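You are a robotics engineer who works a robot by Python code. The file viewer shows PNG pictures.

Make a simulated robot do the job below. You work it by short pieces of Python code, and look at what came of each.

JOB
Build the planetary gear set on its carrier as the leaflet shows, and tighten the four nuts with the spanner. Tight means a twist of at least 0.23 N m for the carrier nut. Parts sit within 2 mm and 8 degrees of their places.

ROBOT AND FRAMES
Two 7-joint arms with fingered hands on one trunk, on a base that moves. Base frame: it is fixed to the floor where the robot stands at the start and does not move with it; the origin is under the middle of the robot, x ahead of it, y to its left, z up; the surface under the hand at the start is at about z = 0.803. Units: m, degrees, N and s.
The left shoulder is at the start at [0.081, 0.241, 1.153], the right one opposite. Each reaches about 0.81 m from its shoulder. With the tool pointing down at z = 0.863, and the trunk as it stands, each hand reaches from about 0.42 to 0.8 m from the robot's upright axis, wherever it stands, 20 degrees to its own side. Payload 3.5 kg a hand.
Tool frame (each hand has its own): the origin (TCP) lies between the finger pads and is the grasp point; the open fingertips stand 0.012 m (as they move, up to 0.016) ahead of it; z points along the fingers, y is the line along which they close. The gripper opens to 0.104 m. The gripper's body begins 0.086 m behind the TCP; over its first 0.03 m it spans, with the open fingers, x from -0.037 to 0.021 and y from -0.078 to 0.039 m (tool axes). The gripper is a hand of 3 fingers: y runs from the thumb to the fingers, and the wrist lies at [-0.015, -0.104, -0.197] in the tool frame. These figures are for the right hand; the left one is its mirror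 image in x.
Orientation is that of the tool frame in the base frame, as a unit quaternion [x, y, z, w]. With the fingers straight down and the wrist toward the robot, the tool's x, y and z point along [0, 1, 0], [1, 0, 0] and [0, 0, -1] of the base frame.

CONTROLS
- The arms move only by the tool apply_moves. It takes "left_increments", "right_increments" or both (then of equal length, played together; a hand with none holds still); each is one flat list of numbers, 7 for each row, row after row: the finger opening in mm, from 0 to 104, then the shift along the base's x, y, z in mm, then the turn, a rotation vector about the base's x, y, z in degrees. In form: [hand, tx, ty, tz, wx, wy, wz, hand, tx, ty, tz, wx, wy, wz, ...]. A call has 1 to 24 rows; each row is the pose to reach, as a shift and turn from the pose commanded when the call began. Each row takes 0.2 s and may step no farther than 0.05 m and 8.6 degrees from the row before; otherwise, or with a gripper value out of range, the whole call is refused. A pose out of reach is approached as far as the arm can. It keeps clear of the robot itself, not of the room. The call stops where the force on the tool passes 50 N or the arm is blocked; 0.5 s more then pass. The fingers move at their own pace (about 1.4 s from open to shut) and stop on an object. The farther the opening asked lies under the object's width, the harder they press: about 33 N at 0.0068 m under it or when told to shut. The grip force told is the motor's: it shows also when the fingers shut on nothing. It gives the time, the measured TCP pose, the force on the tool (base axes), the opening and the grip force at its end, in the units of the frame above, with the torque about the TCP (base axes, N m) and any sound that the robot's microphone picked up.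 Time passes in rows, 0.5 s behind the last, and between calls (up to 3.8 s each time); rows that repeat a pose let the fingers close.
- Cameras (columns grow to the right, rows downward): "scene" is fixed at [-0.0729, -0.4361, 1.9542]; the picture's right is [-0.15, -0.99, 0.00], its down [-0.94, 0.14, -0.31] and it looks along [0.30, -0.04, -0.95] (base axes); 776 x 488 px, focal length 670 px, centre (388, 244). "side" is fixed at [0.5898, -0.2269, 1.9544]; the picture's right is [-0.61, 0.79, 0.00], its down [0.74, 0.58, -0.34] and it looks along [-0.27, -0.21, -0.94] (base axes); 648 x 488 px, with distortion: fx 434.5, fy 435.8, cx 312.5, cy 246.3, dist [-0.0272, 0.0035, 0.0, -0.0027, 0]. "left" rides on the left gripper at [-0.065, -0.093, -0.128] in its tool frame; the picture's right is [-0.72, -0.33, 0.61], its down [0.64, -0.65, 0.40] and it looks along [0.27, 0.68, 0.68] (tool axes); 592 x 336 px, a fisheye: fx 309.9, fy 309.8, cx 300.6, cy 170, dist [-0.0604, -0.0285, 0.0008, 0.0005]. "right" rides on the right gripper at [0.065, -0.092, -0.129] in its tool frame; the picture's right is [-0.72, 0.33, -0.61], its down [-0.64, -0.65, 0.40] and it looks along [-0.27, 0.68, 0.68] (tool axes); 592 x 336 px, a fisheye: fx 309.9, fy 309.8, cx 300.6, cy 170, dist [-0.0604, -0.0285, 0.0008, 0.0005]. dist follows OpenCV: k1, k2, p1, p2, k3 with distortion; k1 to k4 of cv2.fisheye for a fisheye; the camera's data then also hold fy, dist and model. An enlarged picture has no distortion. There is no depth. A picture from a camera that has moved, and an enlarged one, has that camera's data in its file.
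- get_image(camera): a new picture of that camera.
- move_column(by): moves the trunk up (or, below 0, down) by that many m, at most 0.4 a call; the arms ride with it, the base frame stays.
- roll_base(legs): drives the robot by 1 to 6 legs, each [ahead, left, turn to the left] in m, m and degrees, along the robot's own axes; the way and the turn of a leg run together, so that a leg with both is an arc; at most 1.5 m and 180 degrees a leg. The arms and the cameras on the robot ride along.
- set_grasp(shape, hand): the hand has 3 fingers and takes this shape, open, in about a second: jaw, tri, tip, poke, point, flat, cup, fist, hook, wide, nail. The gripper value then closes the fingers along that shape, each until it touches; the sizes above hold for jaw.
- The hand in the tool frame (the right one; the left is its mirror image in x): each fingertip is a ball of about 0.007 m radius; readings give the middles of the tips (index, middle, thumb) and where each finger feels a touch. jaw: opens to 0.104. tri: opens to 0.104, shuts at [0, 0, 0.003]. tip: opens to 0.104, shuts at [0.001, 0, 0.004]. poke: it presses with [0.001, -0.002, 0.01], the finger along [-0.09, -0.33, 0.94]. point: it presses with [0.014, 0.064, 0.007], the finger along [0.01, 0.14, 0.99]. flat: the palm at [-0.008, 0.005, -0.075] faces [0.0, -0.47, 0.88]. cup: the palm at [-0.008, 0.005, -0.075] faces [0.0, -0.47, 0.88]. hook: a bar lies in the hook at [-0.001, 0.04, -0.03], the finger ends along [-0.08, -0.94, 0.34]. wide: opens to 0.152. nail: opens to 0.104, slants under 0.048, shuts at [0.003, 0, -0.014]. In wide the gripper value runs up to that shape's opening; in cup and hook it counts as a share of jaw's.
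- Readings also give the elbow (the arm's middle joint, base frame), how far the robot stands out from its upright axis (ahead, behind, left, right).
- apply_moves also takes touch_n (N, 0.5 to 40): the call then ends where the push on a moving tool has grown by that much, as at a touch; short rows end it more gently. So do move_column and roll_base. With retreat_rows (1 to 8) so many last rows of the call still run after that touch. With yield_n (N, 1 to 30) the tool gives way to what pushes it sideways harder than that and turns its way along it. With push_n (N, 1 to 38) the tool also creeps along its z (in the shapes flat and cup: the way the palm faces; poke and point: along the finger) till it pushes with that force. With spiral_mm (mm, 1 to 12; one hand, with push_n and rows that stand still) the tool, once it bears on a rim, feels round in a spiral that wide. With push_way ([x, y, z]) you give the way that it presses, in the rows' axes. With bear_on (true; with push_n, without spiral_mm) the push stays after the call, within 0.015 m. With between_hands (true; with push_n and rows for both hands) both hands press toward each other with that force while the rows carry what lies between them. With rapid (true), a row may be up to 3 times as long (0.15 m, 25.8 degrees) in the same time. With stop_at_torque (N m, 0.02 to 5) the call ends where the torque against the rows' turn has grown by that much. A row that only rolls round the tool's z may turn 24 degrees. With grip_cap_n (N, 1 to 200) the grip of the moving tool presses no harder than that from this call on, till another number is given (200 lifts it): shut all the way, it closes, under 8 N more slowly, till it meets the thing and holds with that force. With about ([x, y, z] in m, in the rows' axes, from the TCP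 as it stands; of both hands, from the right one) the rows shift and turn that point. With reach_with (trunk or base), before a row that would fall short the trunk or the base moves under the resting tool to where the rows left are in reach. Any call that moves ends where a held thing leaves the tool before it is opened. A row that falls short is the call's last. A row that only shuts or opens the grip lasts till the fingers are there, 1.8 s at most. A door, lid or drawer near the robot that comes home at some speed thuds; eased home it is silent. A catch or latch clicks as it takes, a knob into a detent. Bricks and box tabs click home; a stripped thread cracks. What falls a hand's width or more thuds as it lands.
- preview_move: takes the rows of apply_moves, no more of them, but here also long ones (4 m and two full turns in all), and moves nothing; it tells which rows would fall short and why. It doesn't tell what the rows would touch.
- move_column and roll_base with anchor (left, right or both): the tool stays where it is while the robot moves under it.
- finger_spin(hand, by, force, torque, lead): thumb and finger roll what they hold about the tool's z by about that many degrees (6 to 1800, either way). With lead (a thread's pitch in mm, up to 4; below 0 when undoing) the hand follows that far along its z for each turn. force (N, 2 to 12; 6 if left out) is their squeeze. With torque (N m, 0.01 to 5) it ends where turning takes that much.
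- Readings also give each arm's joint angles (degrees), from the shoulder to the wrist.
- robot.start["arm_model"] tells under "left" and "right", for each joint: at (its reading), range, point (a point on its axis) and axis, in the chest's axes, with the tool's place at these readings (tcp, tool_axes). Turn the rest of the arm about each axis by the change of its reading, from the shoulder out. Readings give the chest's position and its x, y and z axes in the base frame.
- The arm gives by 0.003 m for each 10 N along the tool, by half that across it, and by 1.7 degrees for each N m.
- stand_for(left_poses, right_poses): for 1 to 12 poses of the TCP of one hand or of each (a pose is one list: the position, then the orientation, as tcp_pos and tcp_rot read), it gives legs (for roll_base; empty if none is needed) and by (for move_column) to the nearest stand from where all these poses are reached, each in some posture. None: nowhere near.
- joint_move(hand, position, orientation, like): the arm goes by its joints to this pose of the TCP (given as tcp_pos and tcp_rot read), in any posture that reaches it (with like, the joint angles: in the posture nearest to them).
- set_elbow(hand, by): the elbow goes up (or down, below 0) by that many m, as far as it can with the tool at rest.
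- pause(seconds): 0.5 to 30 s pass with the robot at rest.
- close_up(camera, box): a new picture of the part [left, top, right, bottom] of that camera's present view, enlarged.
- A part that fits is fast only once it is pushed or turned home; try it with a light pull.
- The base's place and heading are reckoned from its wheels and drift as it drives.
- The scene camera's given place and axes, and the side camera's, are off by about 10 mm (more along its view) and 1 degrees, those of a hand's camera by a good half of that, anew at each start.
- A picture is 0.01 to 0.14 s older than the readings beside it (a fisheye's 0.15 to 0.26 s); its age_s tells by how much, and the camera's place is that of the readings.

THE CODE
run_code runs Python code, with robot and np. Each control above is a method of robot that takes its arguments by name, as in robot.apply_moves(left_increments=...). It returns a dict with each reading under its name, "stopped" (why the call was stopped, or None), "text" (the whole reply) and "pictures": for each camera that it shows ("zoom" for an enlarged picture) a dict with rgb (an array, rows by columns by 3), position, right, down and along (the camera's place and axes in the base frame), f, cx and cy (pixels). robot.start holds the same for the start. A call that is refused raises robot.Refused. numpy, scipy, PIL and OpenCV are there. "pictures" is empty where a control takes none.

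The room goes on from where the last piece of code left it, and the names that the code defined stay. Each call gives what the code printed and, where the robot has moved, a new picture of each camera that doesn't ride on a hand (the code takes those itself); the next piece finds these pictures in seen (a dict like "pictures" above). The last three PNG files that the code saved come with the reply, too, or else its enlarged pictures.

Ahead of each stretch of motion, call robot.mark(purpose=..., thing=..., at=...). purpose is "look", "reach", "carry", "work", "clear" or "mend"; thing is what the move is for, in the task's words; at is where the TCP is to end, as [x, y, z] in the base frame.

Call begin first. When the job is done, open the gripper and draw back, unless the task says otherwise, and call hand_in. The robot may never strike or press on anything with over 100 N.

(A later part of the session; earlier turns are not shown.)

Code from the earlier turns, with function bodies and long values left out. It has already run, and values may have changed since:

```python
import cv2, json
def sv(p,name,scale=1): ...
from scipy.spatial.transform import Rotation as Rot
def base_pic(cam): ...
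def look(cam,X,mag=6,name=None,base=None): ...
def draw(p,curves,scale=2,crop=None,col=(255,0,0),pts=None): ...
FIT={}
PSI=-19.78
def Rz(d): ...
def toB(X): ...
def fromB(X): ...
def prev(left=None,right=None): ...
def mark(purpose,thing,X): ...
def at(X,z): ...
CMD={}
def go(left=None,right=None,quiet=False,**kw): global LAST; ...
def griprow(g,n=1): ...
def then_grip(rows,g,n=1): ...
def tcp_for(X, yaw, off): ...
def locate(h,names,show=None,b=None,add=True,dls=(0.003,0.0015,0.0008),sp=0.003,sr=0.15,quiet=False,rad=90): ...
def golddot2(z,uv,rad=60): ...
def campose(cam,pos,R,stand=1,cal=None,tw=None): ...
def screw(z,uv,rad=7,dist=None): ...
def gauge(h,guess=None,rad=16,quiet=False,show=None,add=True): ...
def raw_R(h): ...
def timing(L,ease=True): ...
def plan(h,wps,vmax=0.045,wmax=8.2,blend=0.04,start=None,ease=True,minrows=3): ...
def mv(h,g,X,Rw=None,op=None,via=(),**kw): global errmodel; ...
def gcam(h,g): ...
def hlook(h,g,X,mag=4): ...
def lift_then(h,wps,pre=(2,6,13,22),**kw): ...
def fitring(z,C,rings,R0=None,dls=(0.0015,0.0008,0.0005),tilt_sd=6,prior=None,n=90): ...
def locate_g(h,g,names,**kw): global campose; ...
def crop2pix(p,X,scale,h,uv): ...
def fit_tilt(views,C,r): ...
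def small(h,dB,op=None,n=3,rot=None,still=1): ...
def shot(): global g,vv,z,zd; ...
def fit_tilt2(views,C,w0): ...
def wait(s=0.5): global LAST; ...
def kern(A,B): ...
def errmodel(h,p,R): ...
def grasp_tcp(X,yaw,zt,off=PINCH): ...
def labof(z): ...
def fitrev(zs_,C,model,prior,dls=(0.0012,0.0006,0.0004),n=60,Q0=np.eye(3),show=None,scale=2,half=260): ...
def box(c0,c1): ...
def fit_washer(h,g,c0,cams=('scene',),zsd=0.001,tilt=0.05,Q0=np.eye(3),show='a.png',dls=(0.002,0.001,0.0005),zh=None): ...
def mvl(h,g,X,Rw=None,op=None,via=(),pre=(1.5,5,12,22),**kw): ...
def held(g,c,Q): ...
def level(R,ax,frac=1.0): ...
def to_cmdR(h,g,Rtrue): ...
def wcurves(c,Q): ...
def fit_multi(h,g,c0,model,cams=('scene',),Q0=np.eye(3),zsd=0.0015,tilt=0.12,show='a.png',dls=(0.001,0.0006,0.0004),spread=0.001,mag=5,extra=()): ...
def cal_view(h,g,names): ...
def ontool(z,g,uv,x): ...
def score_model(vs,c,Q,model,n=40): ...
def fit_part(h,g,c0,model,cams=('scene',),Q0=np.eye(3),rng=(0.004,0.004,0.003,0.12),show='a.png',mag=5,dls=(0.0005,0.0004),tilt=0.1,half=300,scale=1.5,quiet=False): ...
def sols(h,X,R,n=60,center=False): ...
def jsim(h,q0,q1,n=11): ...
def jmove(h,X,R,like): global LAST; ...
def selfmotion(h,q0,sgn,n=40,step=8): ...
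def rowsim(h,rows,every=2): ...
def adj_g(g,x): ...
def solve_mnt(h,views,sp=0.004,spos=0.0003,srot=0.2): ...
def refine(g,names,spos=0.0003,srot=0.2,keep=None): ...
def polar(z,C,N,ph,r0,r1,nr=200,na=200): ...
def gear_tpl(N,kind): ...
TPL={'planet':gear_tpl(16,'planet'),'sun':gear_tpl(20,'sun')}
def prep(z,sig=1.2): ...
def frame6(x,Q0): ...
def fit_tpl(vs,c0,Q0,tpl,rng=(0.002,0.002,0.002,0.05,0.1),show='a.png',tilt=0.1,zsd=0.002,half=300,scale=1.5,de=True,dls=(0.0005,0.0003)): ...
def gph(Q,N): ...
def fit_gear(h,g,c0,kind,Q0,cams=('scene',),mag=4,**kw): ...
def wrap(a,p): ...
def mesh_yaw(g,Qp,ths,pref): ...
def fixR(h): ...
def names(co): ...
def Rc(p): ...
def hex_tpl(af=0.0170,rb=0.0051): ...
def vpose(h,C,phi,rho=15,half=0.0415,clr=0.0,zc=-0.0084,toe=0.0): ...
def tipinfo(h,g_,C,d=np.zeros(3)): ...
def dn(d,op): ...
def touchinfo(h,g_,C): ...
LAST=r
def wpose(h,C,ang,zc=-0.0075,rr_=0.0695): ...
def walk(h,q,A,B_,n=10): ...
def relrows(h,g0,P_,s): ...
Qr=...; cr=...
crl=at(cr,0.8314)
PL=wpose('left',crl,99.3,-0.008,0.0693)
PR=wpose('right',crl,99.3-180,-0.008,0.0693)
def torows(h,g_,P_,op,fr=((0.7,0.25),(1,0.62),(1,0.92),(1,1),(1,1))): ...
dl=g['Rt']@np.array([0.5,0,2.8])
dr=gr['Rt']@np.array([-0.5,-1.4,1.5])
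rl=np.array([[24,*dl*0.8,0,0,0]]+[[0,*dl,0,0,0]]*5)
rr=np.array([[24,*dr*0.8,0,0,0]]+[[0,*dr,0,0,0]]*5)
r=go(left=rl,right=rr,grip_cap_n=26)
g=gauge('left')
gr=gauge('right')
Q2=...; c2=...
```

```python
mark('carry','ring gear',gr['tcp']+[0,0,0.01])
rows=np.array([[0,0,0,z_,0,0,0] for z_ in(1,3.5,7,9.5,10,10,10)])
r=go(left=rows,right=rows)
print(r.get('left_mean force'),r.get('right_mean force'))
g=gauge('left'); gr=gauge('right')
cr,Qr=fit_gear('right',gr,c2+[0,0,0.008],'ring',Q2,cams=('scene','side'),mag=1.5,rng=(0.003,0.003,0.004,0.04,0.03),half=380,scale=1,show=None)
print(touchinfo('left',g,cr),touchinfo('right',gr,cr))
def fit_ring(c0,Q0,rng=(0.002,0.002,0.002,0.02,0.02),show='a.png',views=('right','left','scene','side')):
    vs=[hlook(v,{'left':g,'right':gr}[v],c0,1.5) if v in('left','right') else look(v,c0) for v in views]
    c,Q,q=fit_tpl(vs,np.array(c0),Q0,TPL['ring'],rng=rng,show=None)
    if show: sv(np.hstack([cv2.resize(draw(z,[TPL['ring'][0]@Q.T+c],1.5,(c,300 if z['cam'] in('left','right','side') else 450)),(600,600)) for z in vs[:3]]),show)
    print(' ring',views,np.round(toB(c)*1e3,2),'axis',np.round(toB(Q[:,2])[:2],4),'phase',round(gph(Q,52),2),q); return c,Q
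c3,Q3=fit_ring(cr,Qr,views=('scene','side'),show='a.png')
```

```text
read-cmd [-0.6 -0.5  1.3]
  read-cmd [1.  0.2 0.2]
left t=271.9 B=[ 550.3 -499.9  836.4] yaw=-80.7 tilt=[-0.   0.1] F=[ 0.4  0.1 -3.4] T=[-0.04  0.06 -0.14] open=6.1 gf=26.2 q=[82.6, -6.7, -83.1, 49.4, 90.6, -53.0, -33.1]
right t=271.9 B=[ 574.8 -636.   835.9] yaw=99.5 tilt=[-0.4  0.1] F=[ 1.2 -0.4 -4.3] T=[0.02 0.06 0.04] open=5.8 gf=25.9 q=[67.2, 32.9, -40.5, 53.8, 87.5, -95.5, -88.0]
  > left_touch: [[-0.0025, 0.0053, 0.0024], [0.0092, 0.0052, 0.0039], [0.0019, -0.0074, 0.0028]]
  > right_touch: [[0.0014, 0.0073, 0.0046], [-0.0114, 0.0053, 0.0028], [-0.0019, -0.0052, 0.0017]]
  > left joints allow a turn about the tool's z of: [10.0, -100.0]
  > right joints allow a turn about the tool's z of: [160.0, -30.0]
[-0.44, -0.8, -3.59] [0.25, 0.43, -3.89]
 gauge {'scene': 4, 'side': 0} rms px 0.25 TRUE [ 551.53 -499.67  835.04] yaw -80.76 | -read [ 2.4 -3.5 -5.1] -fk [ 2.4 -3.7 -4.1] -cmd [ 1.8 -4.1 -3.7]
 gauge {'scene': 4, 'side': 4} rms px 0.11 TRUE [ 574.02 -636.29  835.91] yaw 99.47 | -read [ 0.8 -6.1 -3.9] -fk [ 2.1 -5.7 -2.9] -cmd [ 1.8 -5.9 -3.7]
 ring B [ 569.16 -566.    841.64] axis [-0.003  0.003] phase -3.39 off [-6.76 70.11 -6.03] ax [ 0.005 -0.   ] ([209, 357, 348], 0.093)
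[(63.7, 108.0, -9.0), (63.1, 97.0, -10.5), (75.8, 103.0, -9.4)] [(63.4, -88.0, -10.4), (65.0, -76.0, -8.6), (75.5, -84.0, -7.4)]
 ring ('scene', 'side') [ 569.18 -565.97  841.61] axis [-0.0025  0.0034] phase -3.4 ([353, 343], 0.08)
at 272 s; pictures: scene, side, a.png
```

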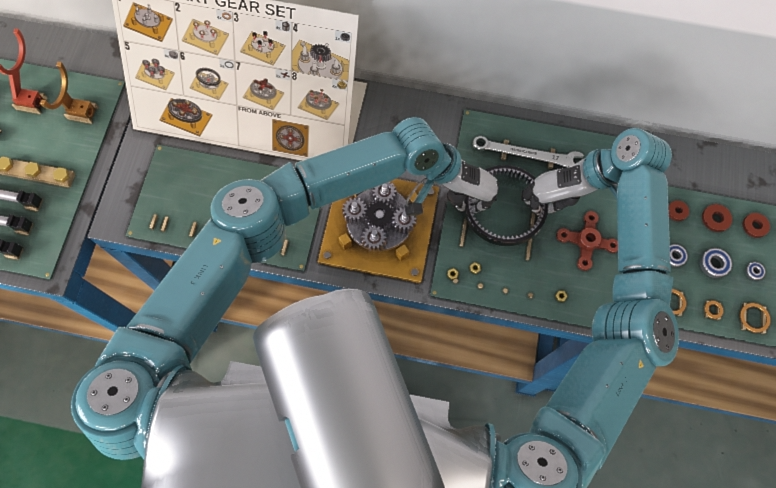

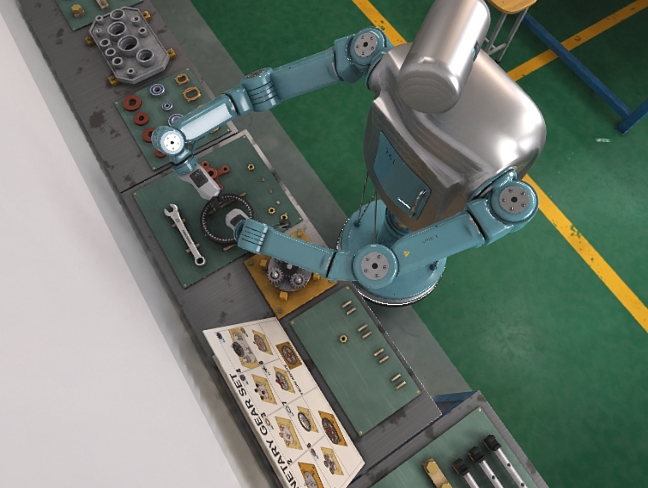

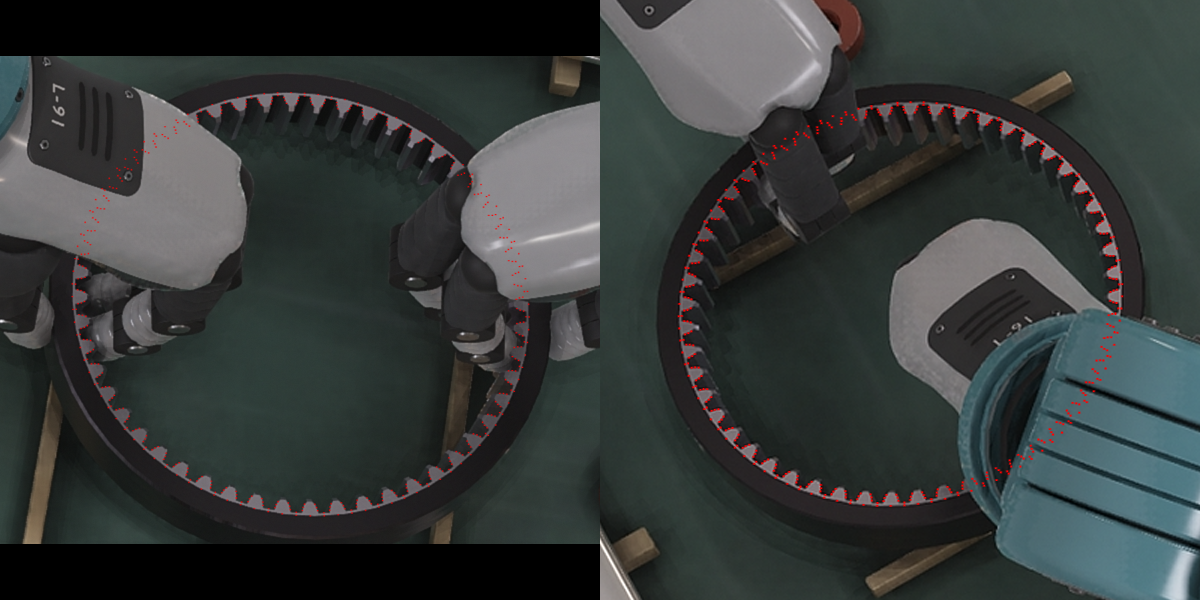

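```python
r=robot.get_image(camera='scene'); print(r['text'][:200])
cr,Qr=fit_ring(c3,Q3,views=('scene','side'),show=None)
ph=gph(Qr,52)
for k in range(3,7):
    rot=-0.41-ph+k*360/52; print(k,round(rot,1))
for h,g_ in(('left',g),('right',gr)):
    t=g_['tcp']+np.array(LAST[h+'_fingertips'])[:2].mean(0)@g_['Rt'].T; e=toB(t-cr); print(h,'finger angle',np.degrees(np.arctan2(e[1],e[0])))
```

```text
taken
 ring ('scene', 'side') [ 569.18 -565.97  841.62] axis [-0.0026  0.0039] phase -3.4 ([355, 343], 0.087)
3 23.8
4 30.7
5 37.6
6 44.5
left finger angle 102.3513674537799
right finger angle -83.44470356612031
at 272 s; pictures: 1433_zoom.png, 1434_zoom.png
```

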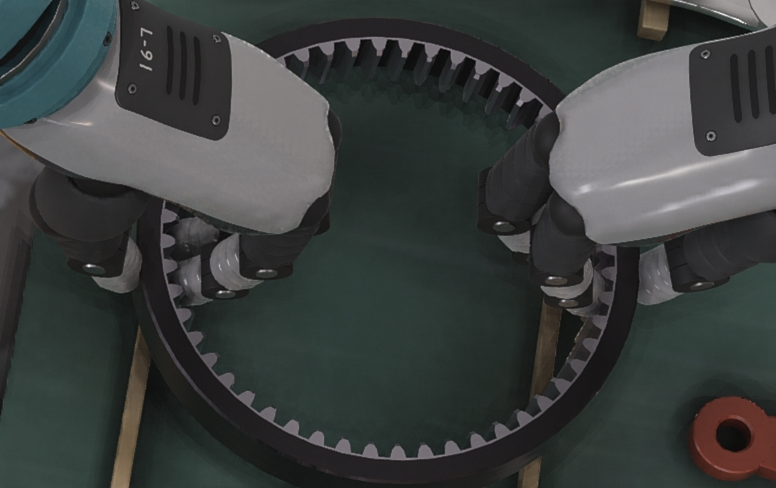

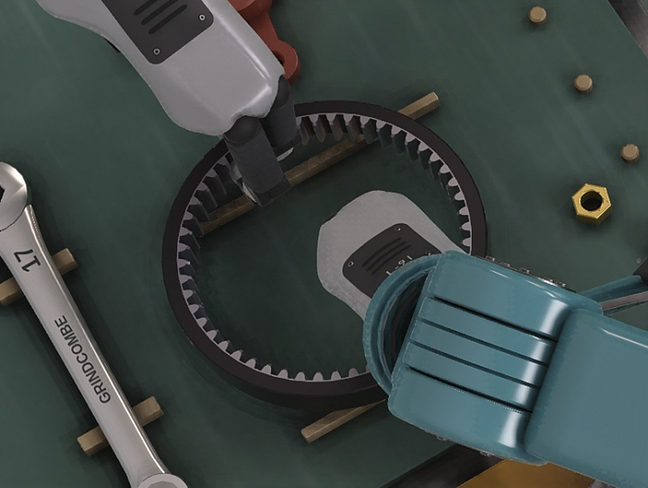

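```python
def rigid_rows(C0,path,W,vmax=0.025,blend=0.04,op=0,turn_span=(0.1,0.85),ease=True):
    """both hands: the point C0 follows path, total turn W (rotvec, deg)"""
    P=[np.array(C0)]+[np.array(p) for p in path]; dense=[P[0]]; tt=np.linspace(0,1,30)[1:]
    for i in range(1,len(P)):
        s0=dense[-1]
        if i<len(P)-1:
            bl=blend[i-1] if np.ndim(blend) else blend
            a=P[i]+(P[i-1]-P[i])*min(bl/np.linalg.norm(P[i]-P[i-1]),0.5); b=P[i]+(P[i+1]-P[i])*min(bl/np.linalg.norm(P[i+1]-P[i]),0.5)
            dense+=[s0+(a-s0)*t for t in tt]+[(1-t)**2*a+2*t*(1-t)*P[i]+t*t*b for t in tt]
        else: dense+=[s0+(P[i]-s0)*t for t in tt]
    D=np.array(dense); s=np.r_[0,np.cumsum(np.linalg.norm(np.diff(D,axis=0),axis=1)+1e-9)]; L=s[-1]
    n=int(np.ceil(L/vmax*1.3)); t=np.linspace(0,1,n+1)[1:]
    v=np.minimum(1,np.minimum(np.linspace(0,1,200)/0.22,(1-np.linspace(0,1,200))/0.25)); cs=np.cumsum(v); cs/=cs[-1]
    ss=np.interp(t,np.linspace(0,1,200),cs)
    out={}
    for h,g_ in(('left',g),('right',gr)):
        p0,R0__=CMD[h]; e0=errmodel(h,p0,R0__); rows=[]
        for f_ in ss:
            C=np.array([np.interp(f_*L,s,D[:,k]) for k in range(3)]); u=np.clip((f_-turn_span[0])/(turn_span[1]-turn_span[0]),0,1); u=u*u*(3-2*u)*0.5+u*0.5
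            w=np.array(W,float)*u; Q=Rot.from_rotvec(np.radians(w)).as_matrix()
            X=C+Q@(g_['tcp']-C0); d=X-g_['tcp']; de=errmodel(h,p0+d,Q@R0__)-e0
            rows.append([op,*((d-de*f_)*1e3),*w])
        out[h]=np.array(rows)
    return out['left'],out['right']
CF=at(FIT['C']+fromB([0,0.0003,0]),0.856)
Ct=at(CF,0.883)
rl,rr=rigid_rows(cr,[at(cr,0.91),at(CF,0.91),Ct],[0,0,37.6],vmax=0.026,blend=[0.045,0.014])
rl=np.vstack([rl,rl[-1:]]); rr=np.vstack([rr,rr[-1:]])
print(len(rl)); print(np.round(np.c_[rl[:,1:4],rl[:,6],rr[:,1:4]],1))
rowsim('right',rr,4); rowsim('left',rl,4); prev(left=rl,right=rr)
```

```text
17
[[  0.    0.    3.8   0.   -0.    0.    3.8]
 [  0.    0.   14.8   0.   -0.    0.   14.8]
 [ -0.2   0.   32.8   0.2   0.2  -0.1  32.8]
 [ -3.2   6.9  55.5   2.9   3.6   5.8  55.5]
 [ -7.1  28.6  66.9   6.6   8.7  26.6  66.9]
 [-11.7  53.1  68.3  11.1  14.9  50.9  68.4]
 [-16.9  77.2  68.3  16.1  21.7  75.6  68.4]
 [-22.  100.8  68.3  21.2  28.6 100.9  68.4]
 [-26.9 123.9  68.3  26.2  35.3 126.8  68.4]
 [-31.2 146.7  68.3  30.7  41.4 153.   68.4]
 [-34.5 169.6  68.2  34.5  46.6 179.4  68.4]
 [-36.6 192.9  68.2  37.3  50.5 205.6  68.3]
 [-36.3 214.2  66.5  37.6  51.3 227.1  66.6]
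 [-36.1 220.   53.2  37.6  51.5 232.9  53.3]
 [-36.1 220.   44.1  37.6  51.5 232.9  44.2]
 [-36.1 220.   41.2  37.6  51.5 232.9  41.3]
 [-36.1 220.   41.2  37.6  51.5 232.9  41.3]]
   [ 67  33 -40  54  88 -96 -87] [ 0.32 -0.75  1.03] 0.0
   [  74   31  -41   57   90 -103  -84] [ 0.34 -0.74  1.05] 0.0
   [  79   16  -47   51   88 -107  -92] [ 0.37 -0.66  1.06] 0.0
   [  82    2  -51   42   87 -107  -97] [ 0.38 -0.59  1.08] 0.0
   [  80    1  -52   41   85 -105  -99] [ 0.38 -0.58  1.07] 0.0
   [ 83  -6 -83  50  90 -53 -32] [ 0.37 -0.18  1.07] 0.0
   [ 90   4 -85  72  85 -54 -10] [ 0.38 -0.12  1.1 ] 0.0
   [ 92  23 -90 106  63 -57  33] [ 0.36 -0.02  1.11] 0.0
   [ 91  39 -90 126  53 -63  49] [0.33 0.05 1.11] 0.0
   [ 88  40 -92 125  49 -61  49] [0.32 0.06 1.1 ] 0.0
17 rows: every row is in reach
left fingertips at the last pose, as now bent (base frame): [[0.313, -0.44, 0.877], [0.324, -0.434, 0.877], [0.307, -0.42, 0.879]]
right fingertips at the last pose, as now bent (base frame): [[0.37, -0.549, 0.876], [0.381, -0.541, 0.877], [0.383, -0.564, 0.878]]
at 272 s; pictures: scene, side
```

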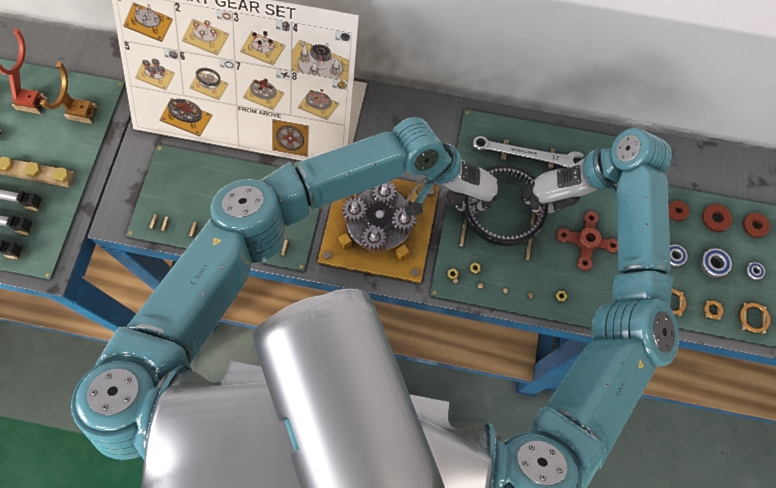

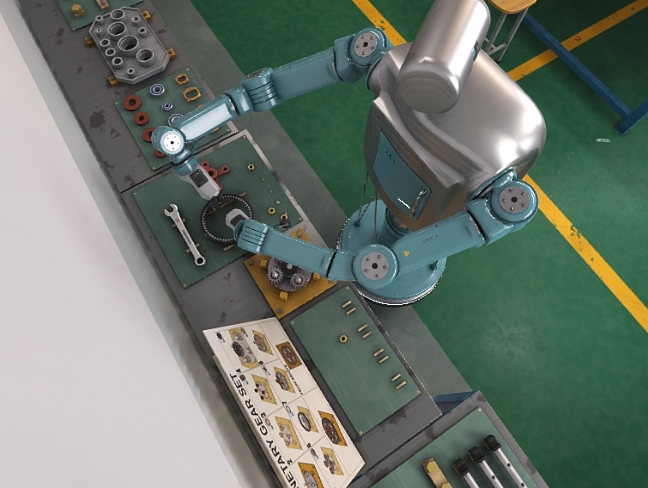

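```python
mark('carry','ring gear',gr['tcp']+rr[-1,1:4]/1e3)
r=go(left=rl,right=rr)
print(r.get('left_mean force'),r.get('right_mean force'))
g=gauge('left'); gr=gauge('right')
cr,Qr=fit_ring(Ct,Rz(PSI-0.41),rng=(0.006,0.006,0.003,0.03,0.062),views=('scene','side'))
print('err',np.round(toB(cr-Ct)*1e3,2))
print(touchinfo('left',g,cr),touchinfo('right',gr,cr))
sv(np.vstack([base_pic('left')['rgb'],base_pic('right')['rgb']]),'b.png',2)
```

```text
read-cmd [-0.7  0.3  0.4]
  read-cmd [-0.9 -1.  -1.2]
left t=275.8 B=[ 441.8 -304.7  876.9] yaw=-43.3 tilt=[ 0.1 -0.1] F=[ 2.4 -2.2 -2.8] T=[-0.08 -0.01 -0.06] open=5.7 gf=25.8 q=[86.0, 40.1, -91.1, 125.2, 48.7, -61.3, 48.5]
right t=275.8 B=[ 543.3 -400.7  876. ] yaw=136.7 tilt=[0. 0.] F=[-2.3  2.  -3.7] T=[ 0.07  0.02 -0.1 ] open=6.3 gf=26.3 q=[82.8, 3.4, -63.4, 40.8, 96.3, -100.1, -98.8]
  > left_touch: [[-0.0056, 0.0055, 0.0043], [0.0115, 0.0053, 0.0042], [-0.0019, -0.0076, 0.002]]
  > right_touch: [[0.008, 0.0071, 0.0034], [-0.0123, 0.0068, 0.0041], [0.0023, -0.0055, 0.0019]]
  > left joints allow a turn about the tool's z of: [210.0, -120.0]
  > right joints allow a turn about the tool's z of: [250.0, -10.0]
None None
 gauge {'scene': 4, 'side': 4} rms px 0.15 TRUE [ 441.86 -305.05  876.59] yaw -43.21 | -read [ 1.3 -4.5 -3.8] -fk [ 1.8 -4.6 -3.6] -cmd [ 0.6 -4.2 -3.4]
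 gauge {'scene': 4, 'side': 4} rms px 0.24 TRUE [ 543.6  -400.04  876.61] yaw 136.69 | -read [ 2.7 -5.2 -3.1] -fk [ 2.1 -5.6 -3.5] -cmd [ 1.8 -6.2 -4.3]
 ring ('scene', 'side') [ 492.1  -352.23  879.45] axis [0.0254 0.0394] phase -1.37 ([227, 269], 0.116)
err [-5.51 -5.22 -3.55]
[(63.7, 142.0, -7.2), (64.7, 127.0, -7.0), (76.5, 138.0, -4.9)] [(63.6, -50.0, -6.2), (64.7, -32.0, -6.9), (75.8, -45.0, -4.7)]
at 276 s; pictures: scene, side, a.png, b.png
```

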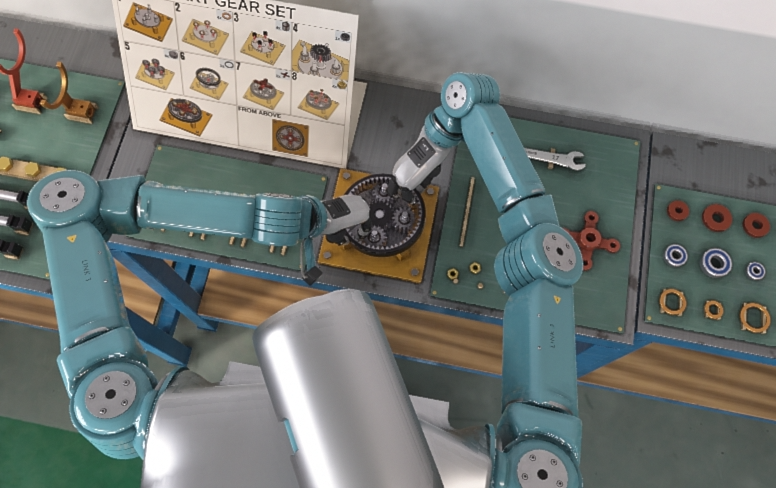

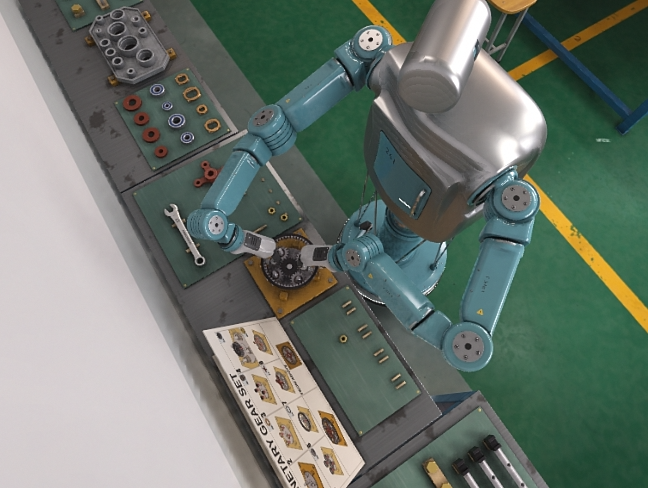

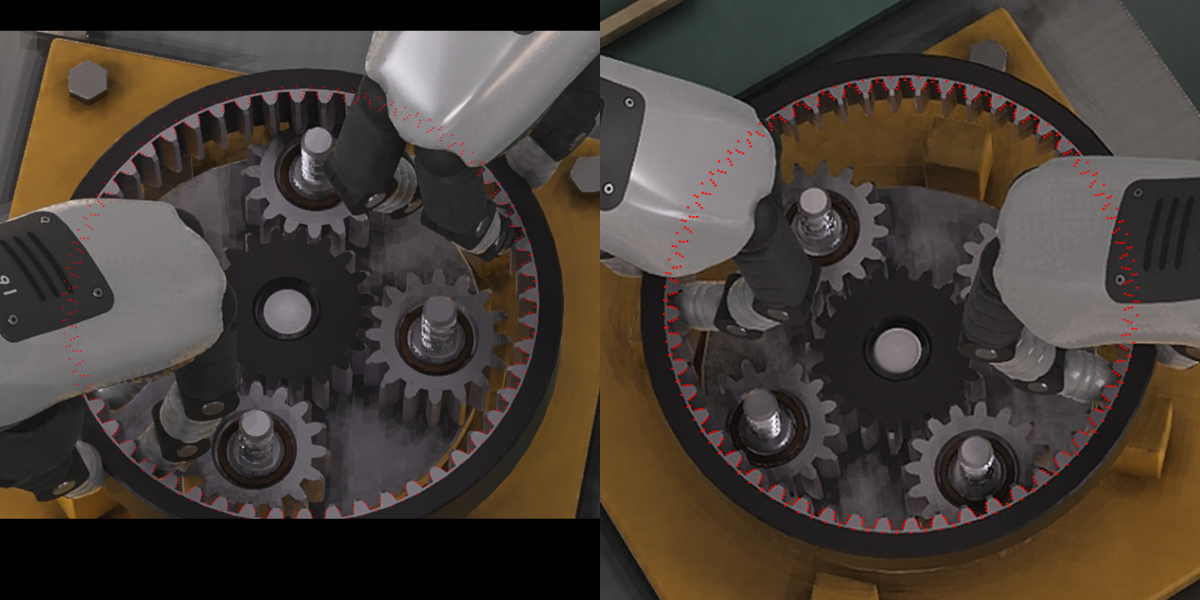

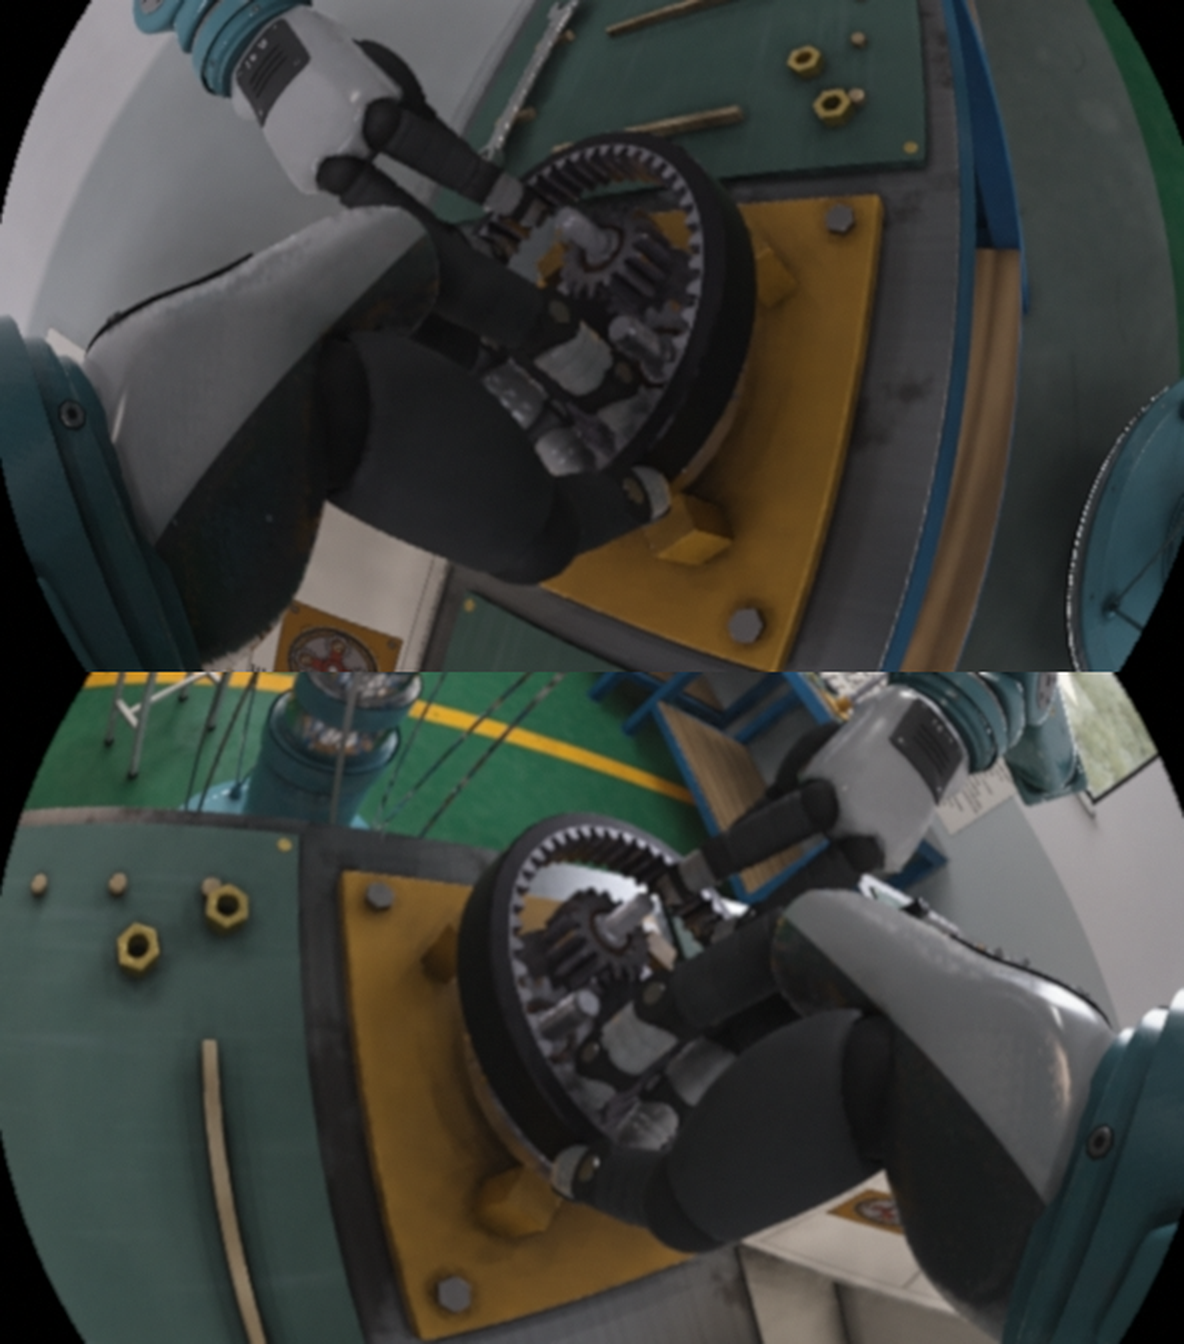

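```python
cr,Qr=fit_ring(cr,Qr,rng=(0.003,0.003,0.005,0.08,0.04),views=('scene','side'))
cr,Qr=fit_ring(cr,Qr,rng=(0.001,0.001,0.001,0.02,0.01),views=('scene','side','right','left'),show=None)
print('err',np.round(toB(cr-Ct)*1e3,2))
print(touchinfo('left',g,cr),touchinfo('right',gr,cr))
print(held(g,cr,Qr),held(gr,cr,Qr))
```

```text
ring ('scene', 'side') [ 491.95 -352.41  879.18] axis [0.0371 0.0474] phase -1.52 ([353, 333], 0.114)
 ring ('scene', 'side', 'right', 'left') [ 491.97 -352.48  879.01] axis [0.0496 0.0577] phase -1.59 ([296, 333, 166, 127], 0.195)
err [-5.64 -5.47 -3.99]
[(63.7, 142.0, -6.7), (64.8, 126.0, -6.6), (76.6, 138.0, -4.4)] [(63.5, -50.0, -5.8), (64.7, -32.0, -6.5), (75.7, -44.0, -4.3)]
(array([-0.0003,  0.069 , -0.0024]), array([ 0.0777, -0.0032, -0.997 ])) (array([ 0.0008,  0.0702, -0.0024]), array([-0.0763,  0.0034, -0.9971]))
at 276 s; pictures: a.png
```

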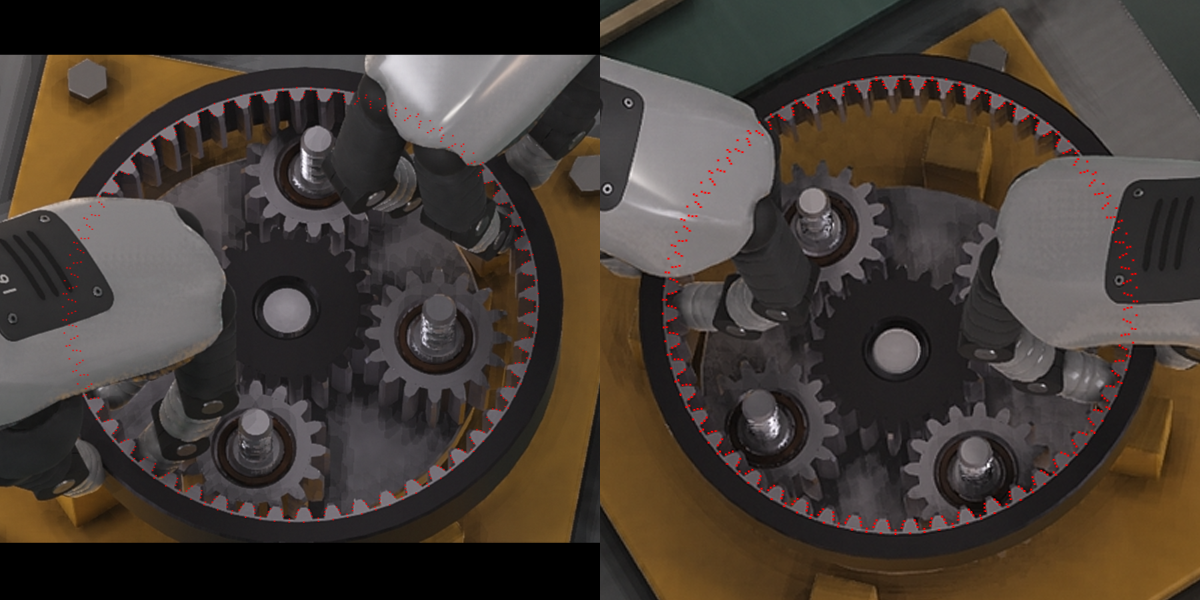

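```python
def fit_ring(c0,Q0,rng=None,show='a.png',views=('scene','side','right','left'),it=4):
    vs=[hlook(v,{'left':g,'right':gr}[v],c0,1.5) if v in('left','right') else look(v,c0) for v in views]
    c,Q=np.array(c0),Q0
    if rng is not None:
        best=None
        c,Q,q=fit_tpl([v for v in vs if v['cam'] in('scene','side')],c,Q,TPL['ring'],rng=rng,show=None,zsd=0.01,tilt=0.3)
    for i in range(it): c,Q,q=fit_tpl(vs,c,Q,TPL['ring'],de=False,show=None,zsd=0.01,tilt=0.3,dls=(0.0006,0.0004))
    if show: sv(np.hstack([cv2.resize(draw(z,[TPL['ring'][0]@Q.T+c],1.5,(c,300 if z['cam'] in('left','right','side') else 380)),(700,700)) for z in vs[:2]]),show)
    print(' ring',views,np.round(toB(c)*1e3,2),'axis',np.round(toB(Q[:,2])[:2],4),'phase',round(gph(Q,52),2),q); return c,Q
c2,Q2=fit_ring(cr,Qr,views=('scene','side'))
c3,Q3=fit_ring(c2,Q2,views=('right','left'),show='b.png')
cr,Qr=fit_ring(c2,Q2,show=None)
```

```text
ring ('scene', 'side') [ 491.94 -352.42  879.2 ] axis [0.0372 0.0475] phase -1.53 ([350, 336], 0.116)
 ring ('right', 'left') [ 491.85 -353.49  880.33] axis [0.0381 0.0567] phase -1.59 ([194, 142], 0.197)
 ring ('scene', 'side', 'right', 'left') [ 491.99 -352.44  879.24] axis [0.0392 0.0466] phase -1.53 ([349, 335, 119, 101], 0.146)
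at 276 s; pictures: a.png, b.png
```

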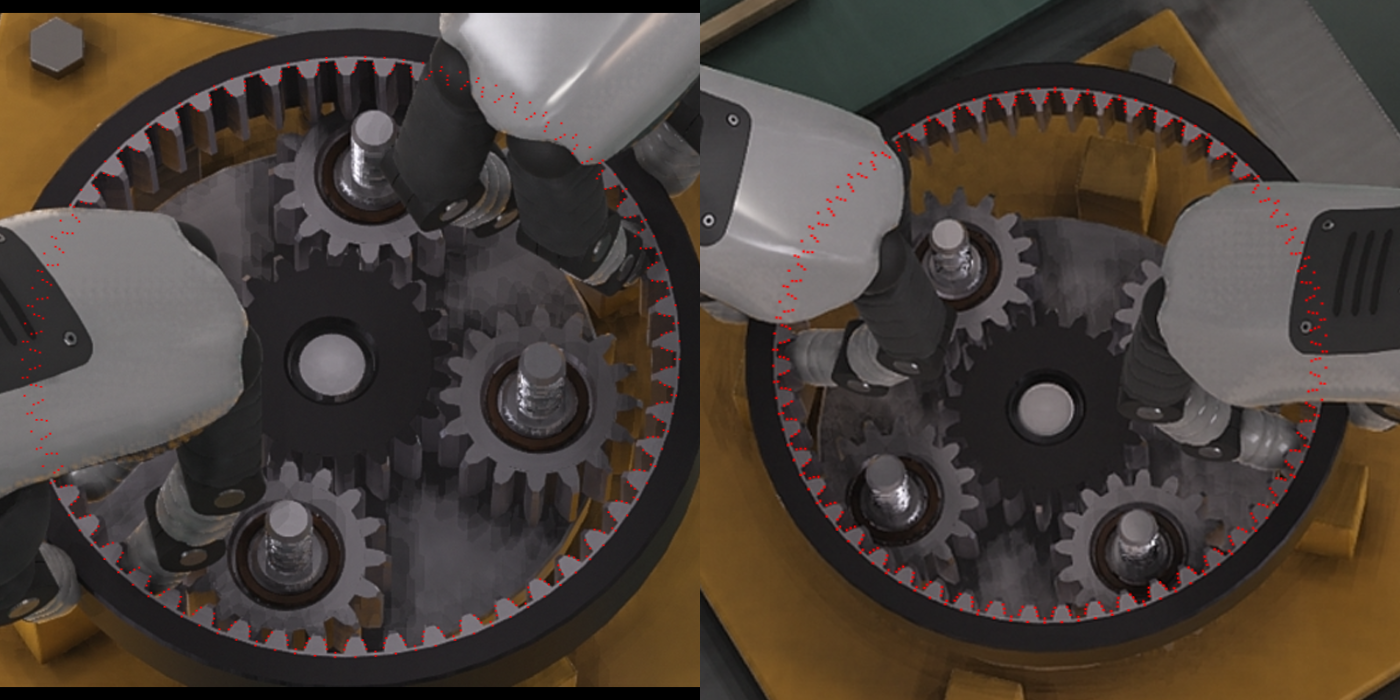

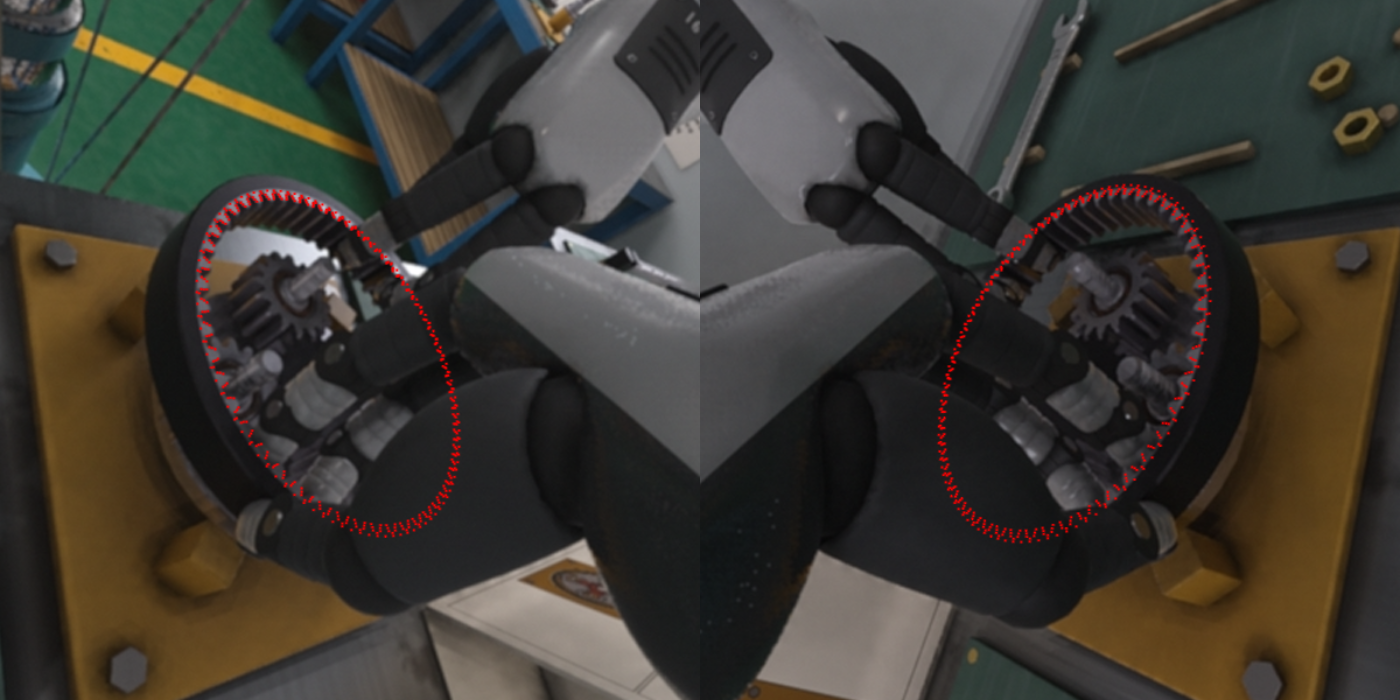

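```python
RPH=-0.41
def ring_corr(c,Q,ztop,fr=(0.4,0.85,1,1),lev=1.0,ph=None):
    ph=RPH if ph is None else ph
    Ql=level(np.eye(3),Q[:,2],lev); dphi=wrap(ph-gph(Ql@Q,52),360/52); Qt=Rz(dphi)@Ql
    W=np.degrees(Rot.from_matrix(Qt).as_rotvec()); T_=at(CF,ztop); out=[]
    for g_ in(g,gr):
        rows=[]
        for f_ in fr:
            Qf=Rot.from_rotvec(np.radians(W*f_)).as_matrix(); X=c+(T_-c)*f_+Qf@(g_['tcp']-c)
            rows.append([0,*((X-g_['tcp'])*1e3),*(W*f_)])
        out.append(np.array(rows))
    print('W',np.round(toB(W),2),'d',np.round(toB(T_-c)*1e3,2)); return out
rl,rr=ring_corr(c2,Q2,0.8795)
for rws in(rl,rr): rws[:2,3]+=[0.8,0.5]
mark('carry','ring gear',gr['tcp']+rr[-1,1:4]/1e3)
r=go(left=rl,right=rr)
g=gauge('left'); gr=gauge('right')
cr,Qr=fit_ring(at(CF,0.879),Rz(PSI+RPH),rng=(0.005,0.005,0.004,0.06,0.04),views=('scene','side'))
print('err',np.round(toB(cr-at(CF,0.8765))*1e3,2))
print(touchinfo('left',g,cr),touchinfo('right',gr,cr))
```

```text
W [ 2.74 -2.11  1.07] d [5.66 5.4  0.3 ]
  read-cmd [-2.5 -0.5 -0.3]
  read-cmd [ 1.2 -0.8 -1.4]
left t=277.1 B=[ 444.9 -301.   876.9] yaw=-41.9 tilt=[ 2.7 -1.8] F=[ 2.4 -1.3 -3.8] T=[-0.03 -0.01  0.05] open=6.0 gf=26.2 q=[86.6, 39.2, -91.5, 125.6, 46.5, -64.7, 49.9]
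right t=277.1 B=[ 552.  -393.7  876. ] yaw=137.7 tilt=[ 2.6 -2. ] F=[-2.5  2.2 -3.4] T=[ 0.08  0.11 -0.01] open=6.0 gf=25.8 q=[82.6, 3.2, -62.6, 40.3, 96.1, -98.5, -101.9]
  > left_touch: [[-0.0097, 0.0073, 0.0039], [0.0117, 0.007, 0.005], [-0.0015, -0.0065, 0.0021]]
  > right_touch: [[0.0094, 0.0072, 0.0054], [-0.0116, 0.0073, 0.0035], [-0.0013, -0.0057, 0.0022]]
  > left joints allow a turn about the tool's z of: [210.0, -120.0]
  > right joints allow a turn about the tool's z of: [260.0, -10.0]
 gauge {'scene': 4, 'side': 4} rms px 0.26 TRUE [ 446.38 -299.92  877.94] yaw -42.1 | -read [ 2.8 -3.1 -2.5] -fk [ 1.5 -4.7 -3.1] -cmd [ 0.2 -3.7 -2.7]
 gauge {'scene': 4, 'side': 4} rms px 0.1 TRUE [ 550.87 -393.74  875.89] yaw 137.77 | -read [ 1.2 -5.7 -3.6] -fk [ 2.6 -5.5 -3.5] -cmd [ 2.4 -6.4 -5. ]
 ring ('scene', 'side') [ 500.31 -345.01  880.36] axis [0.0227 0.0069] phase 0.24 ([348, 332], 0.085)
err [2.71 2.01 3.86]
[(64.1, 149.0, -6.9), (64.0, 130.0, -6.8), (76.9, 141.0, -4.6)] [(63.9, -52.0, -10.4), (63.6, -33.0, -7.3), (75.9, -43.0, -6.6)]
at 277 s; pictures: scene, side, a.png
```

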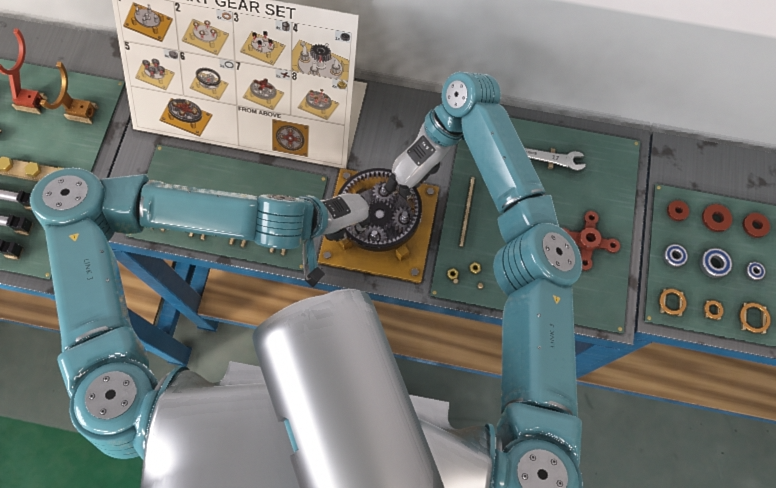

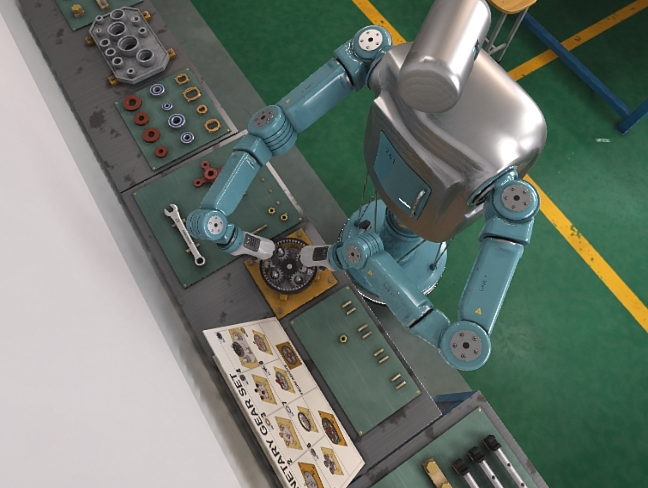

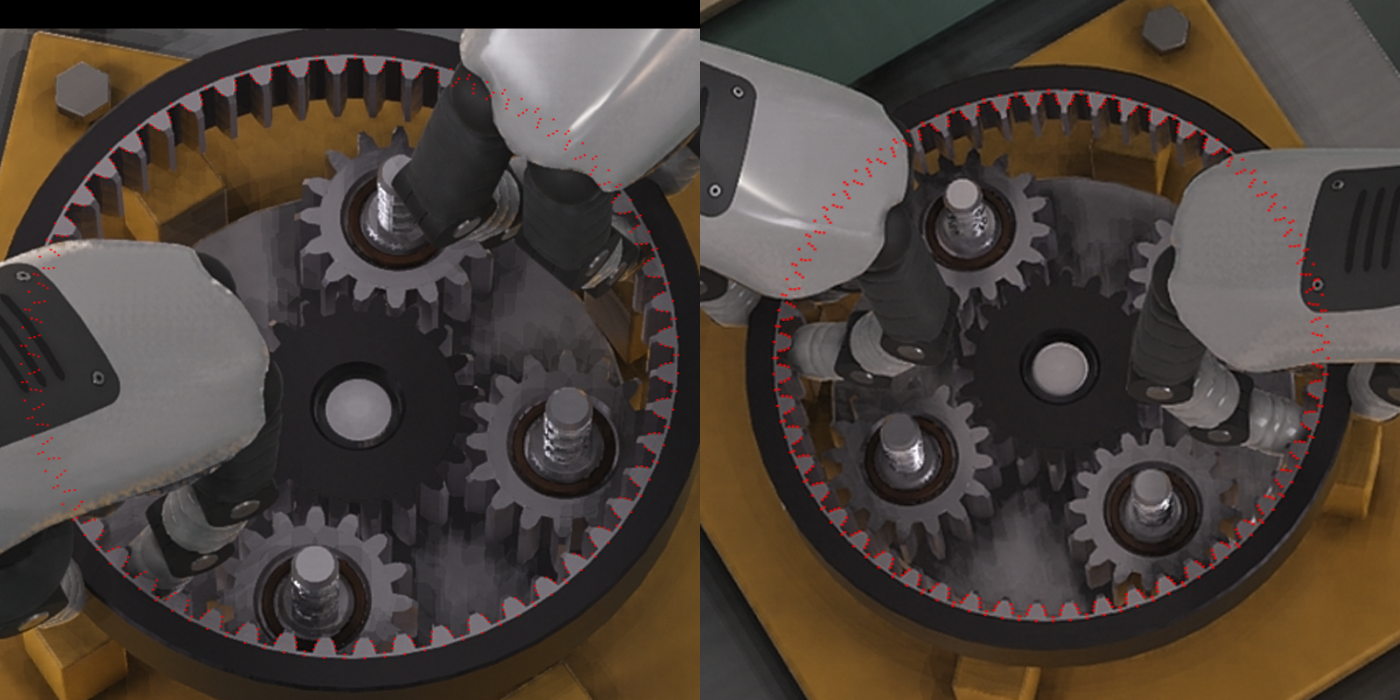

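```python
rl,rr=ring_corr(cr,Qr,0.8785,fr=(0.6,1))
ext=lambda rws,zs: np.vstack([rws]+[rws[-1:]+[0,0,0,-z_,0,0,0] for z_ in zs])
rl=ext(rl,(0.8,2.2,4,6,8)); rr=ext(rr,(0.8,2.2,4,6,8))
mark('carry','ring gear',gr['tcp']+rr[-1,1:4]/1e3)
r=go(left=rl,right=rr,touch_n=6)
g=gauge('left'); gr=gauge('right')
cr,Qr=fit_ring(at(CF,0.874),Rz(PSI+RPH),rng=(0.004,0.004,0.006,0.06,0.04),views=('scene','side'))
print('err',np.round(toB(cr-at(CF,0.8765))*1e3,2))
print(touchinfo('left',g,cr),touchinfo('right',gr,cr))
```

```text
W [ 0.39 -1.3  -0.65] d [-2.71 -2.01 -1.86]
  read-cmd [-1.8 -0.1  0.6]
  read-cmd [-0.3  0.1 -0.7]
left t=278.9 B=[ 443.6 -301.9  867. ] yaw=-42.7 tilt=[ 2.9 -3.3] F=[ 3.4 -2.3 -4.2] T=[-0.08 -0.09  0.08] open=5.4 gf=25.7 q=[84.9, 39.0, -92.4, 126.1, 42.7, -64.4, 50.4]
right t=278.9 B=[ 547.1 -395.4  867.6] yaw=137.4 tilt=[ 3.  -3.3] F=[-2.2  2.9 -4.1] T=[ 0.11  0.11 -0.09] open=6.1 gf=25.8 q=[80.3, 6.0, -62.4, 46.4, 95.4, -96.4, -99.9]
  > left_touch: [[-0.0108, 0.0071, 0.0043], [0.0102, 0.0065, 0.0037], [-0.002, -0.0065, 0.0014]]
  > right_touch: [[0.0113, 0.0078, 0.006], [-0.0119, 0.0068, 0.0045], [0.0007, -0.0057, 0.0018]]
  > left joints allow a turn about the tool's z of: [210.0, -120.0]
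  > right joints allow a turn about the tool's z of: [260.0, -20.0]
 gauge {'scene': 4, 'side': 4} rms px 0.2 TRUE [ 444.1  -301.06  867.44] yaw -42.79 | -read [ 1.9 -3.4 -3.1] -fk [ 1.7 -4.2 -3.1] -cmd [ 0.1 -3.4 -2.4]
 gauge {'scene': 4, 'side': 4} rms px 0.13 TRUE [ 547.13 -395.8   867.27] yaw 137.33 | -read [ 2.2 -6.  -3.8] -fk [ 2.5 -5.3 -3.1] -cmd [ 1.8 -6.  -4.6]
 ring ('scene', 'side') [ 496.26 -346.93  869.56] axis [0.0263 0.0401] phase -0.83 ([354, 329], 0.094)
err [-1.35  0.09 -6.94]
[(63.5, 148.0, -7.2), (63.5, 129.0, -5.0), (76.0, 140.0, -3.7)] [(64.0, -54.0, -9.2), (64.7, -33.0, -5.9), (76.3, -44.0, -4.1)]
at 279 s; pictures: scene, side, a.png
```

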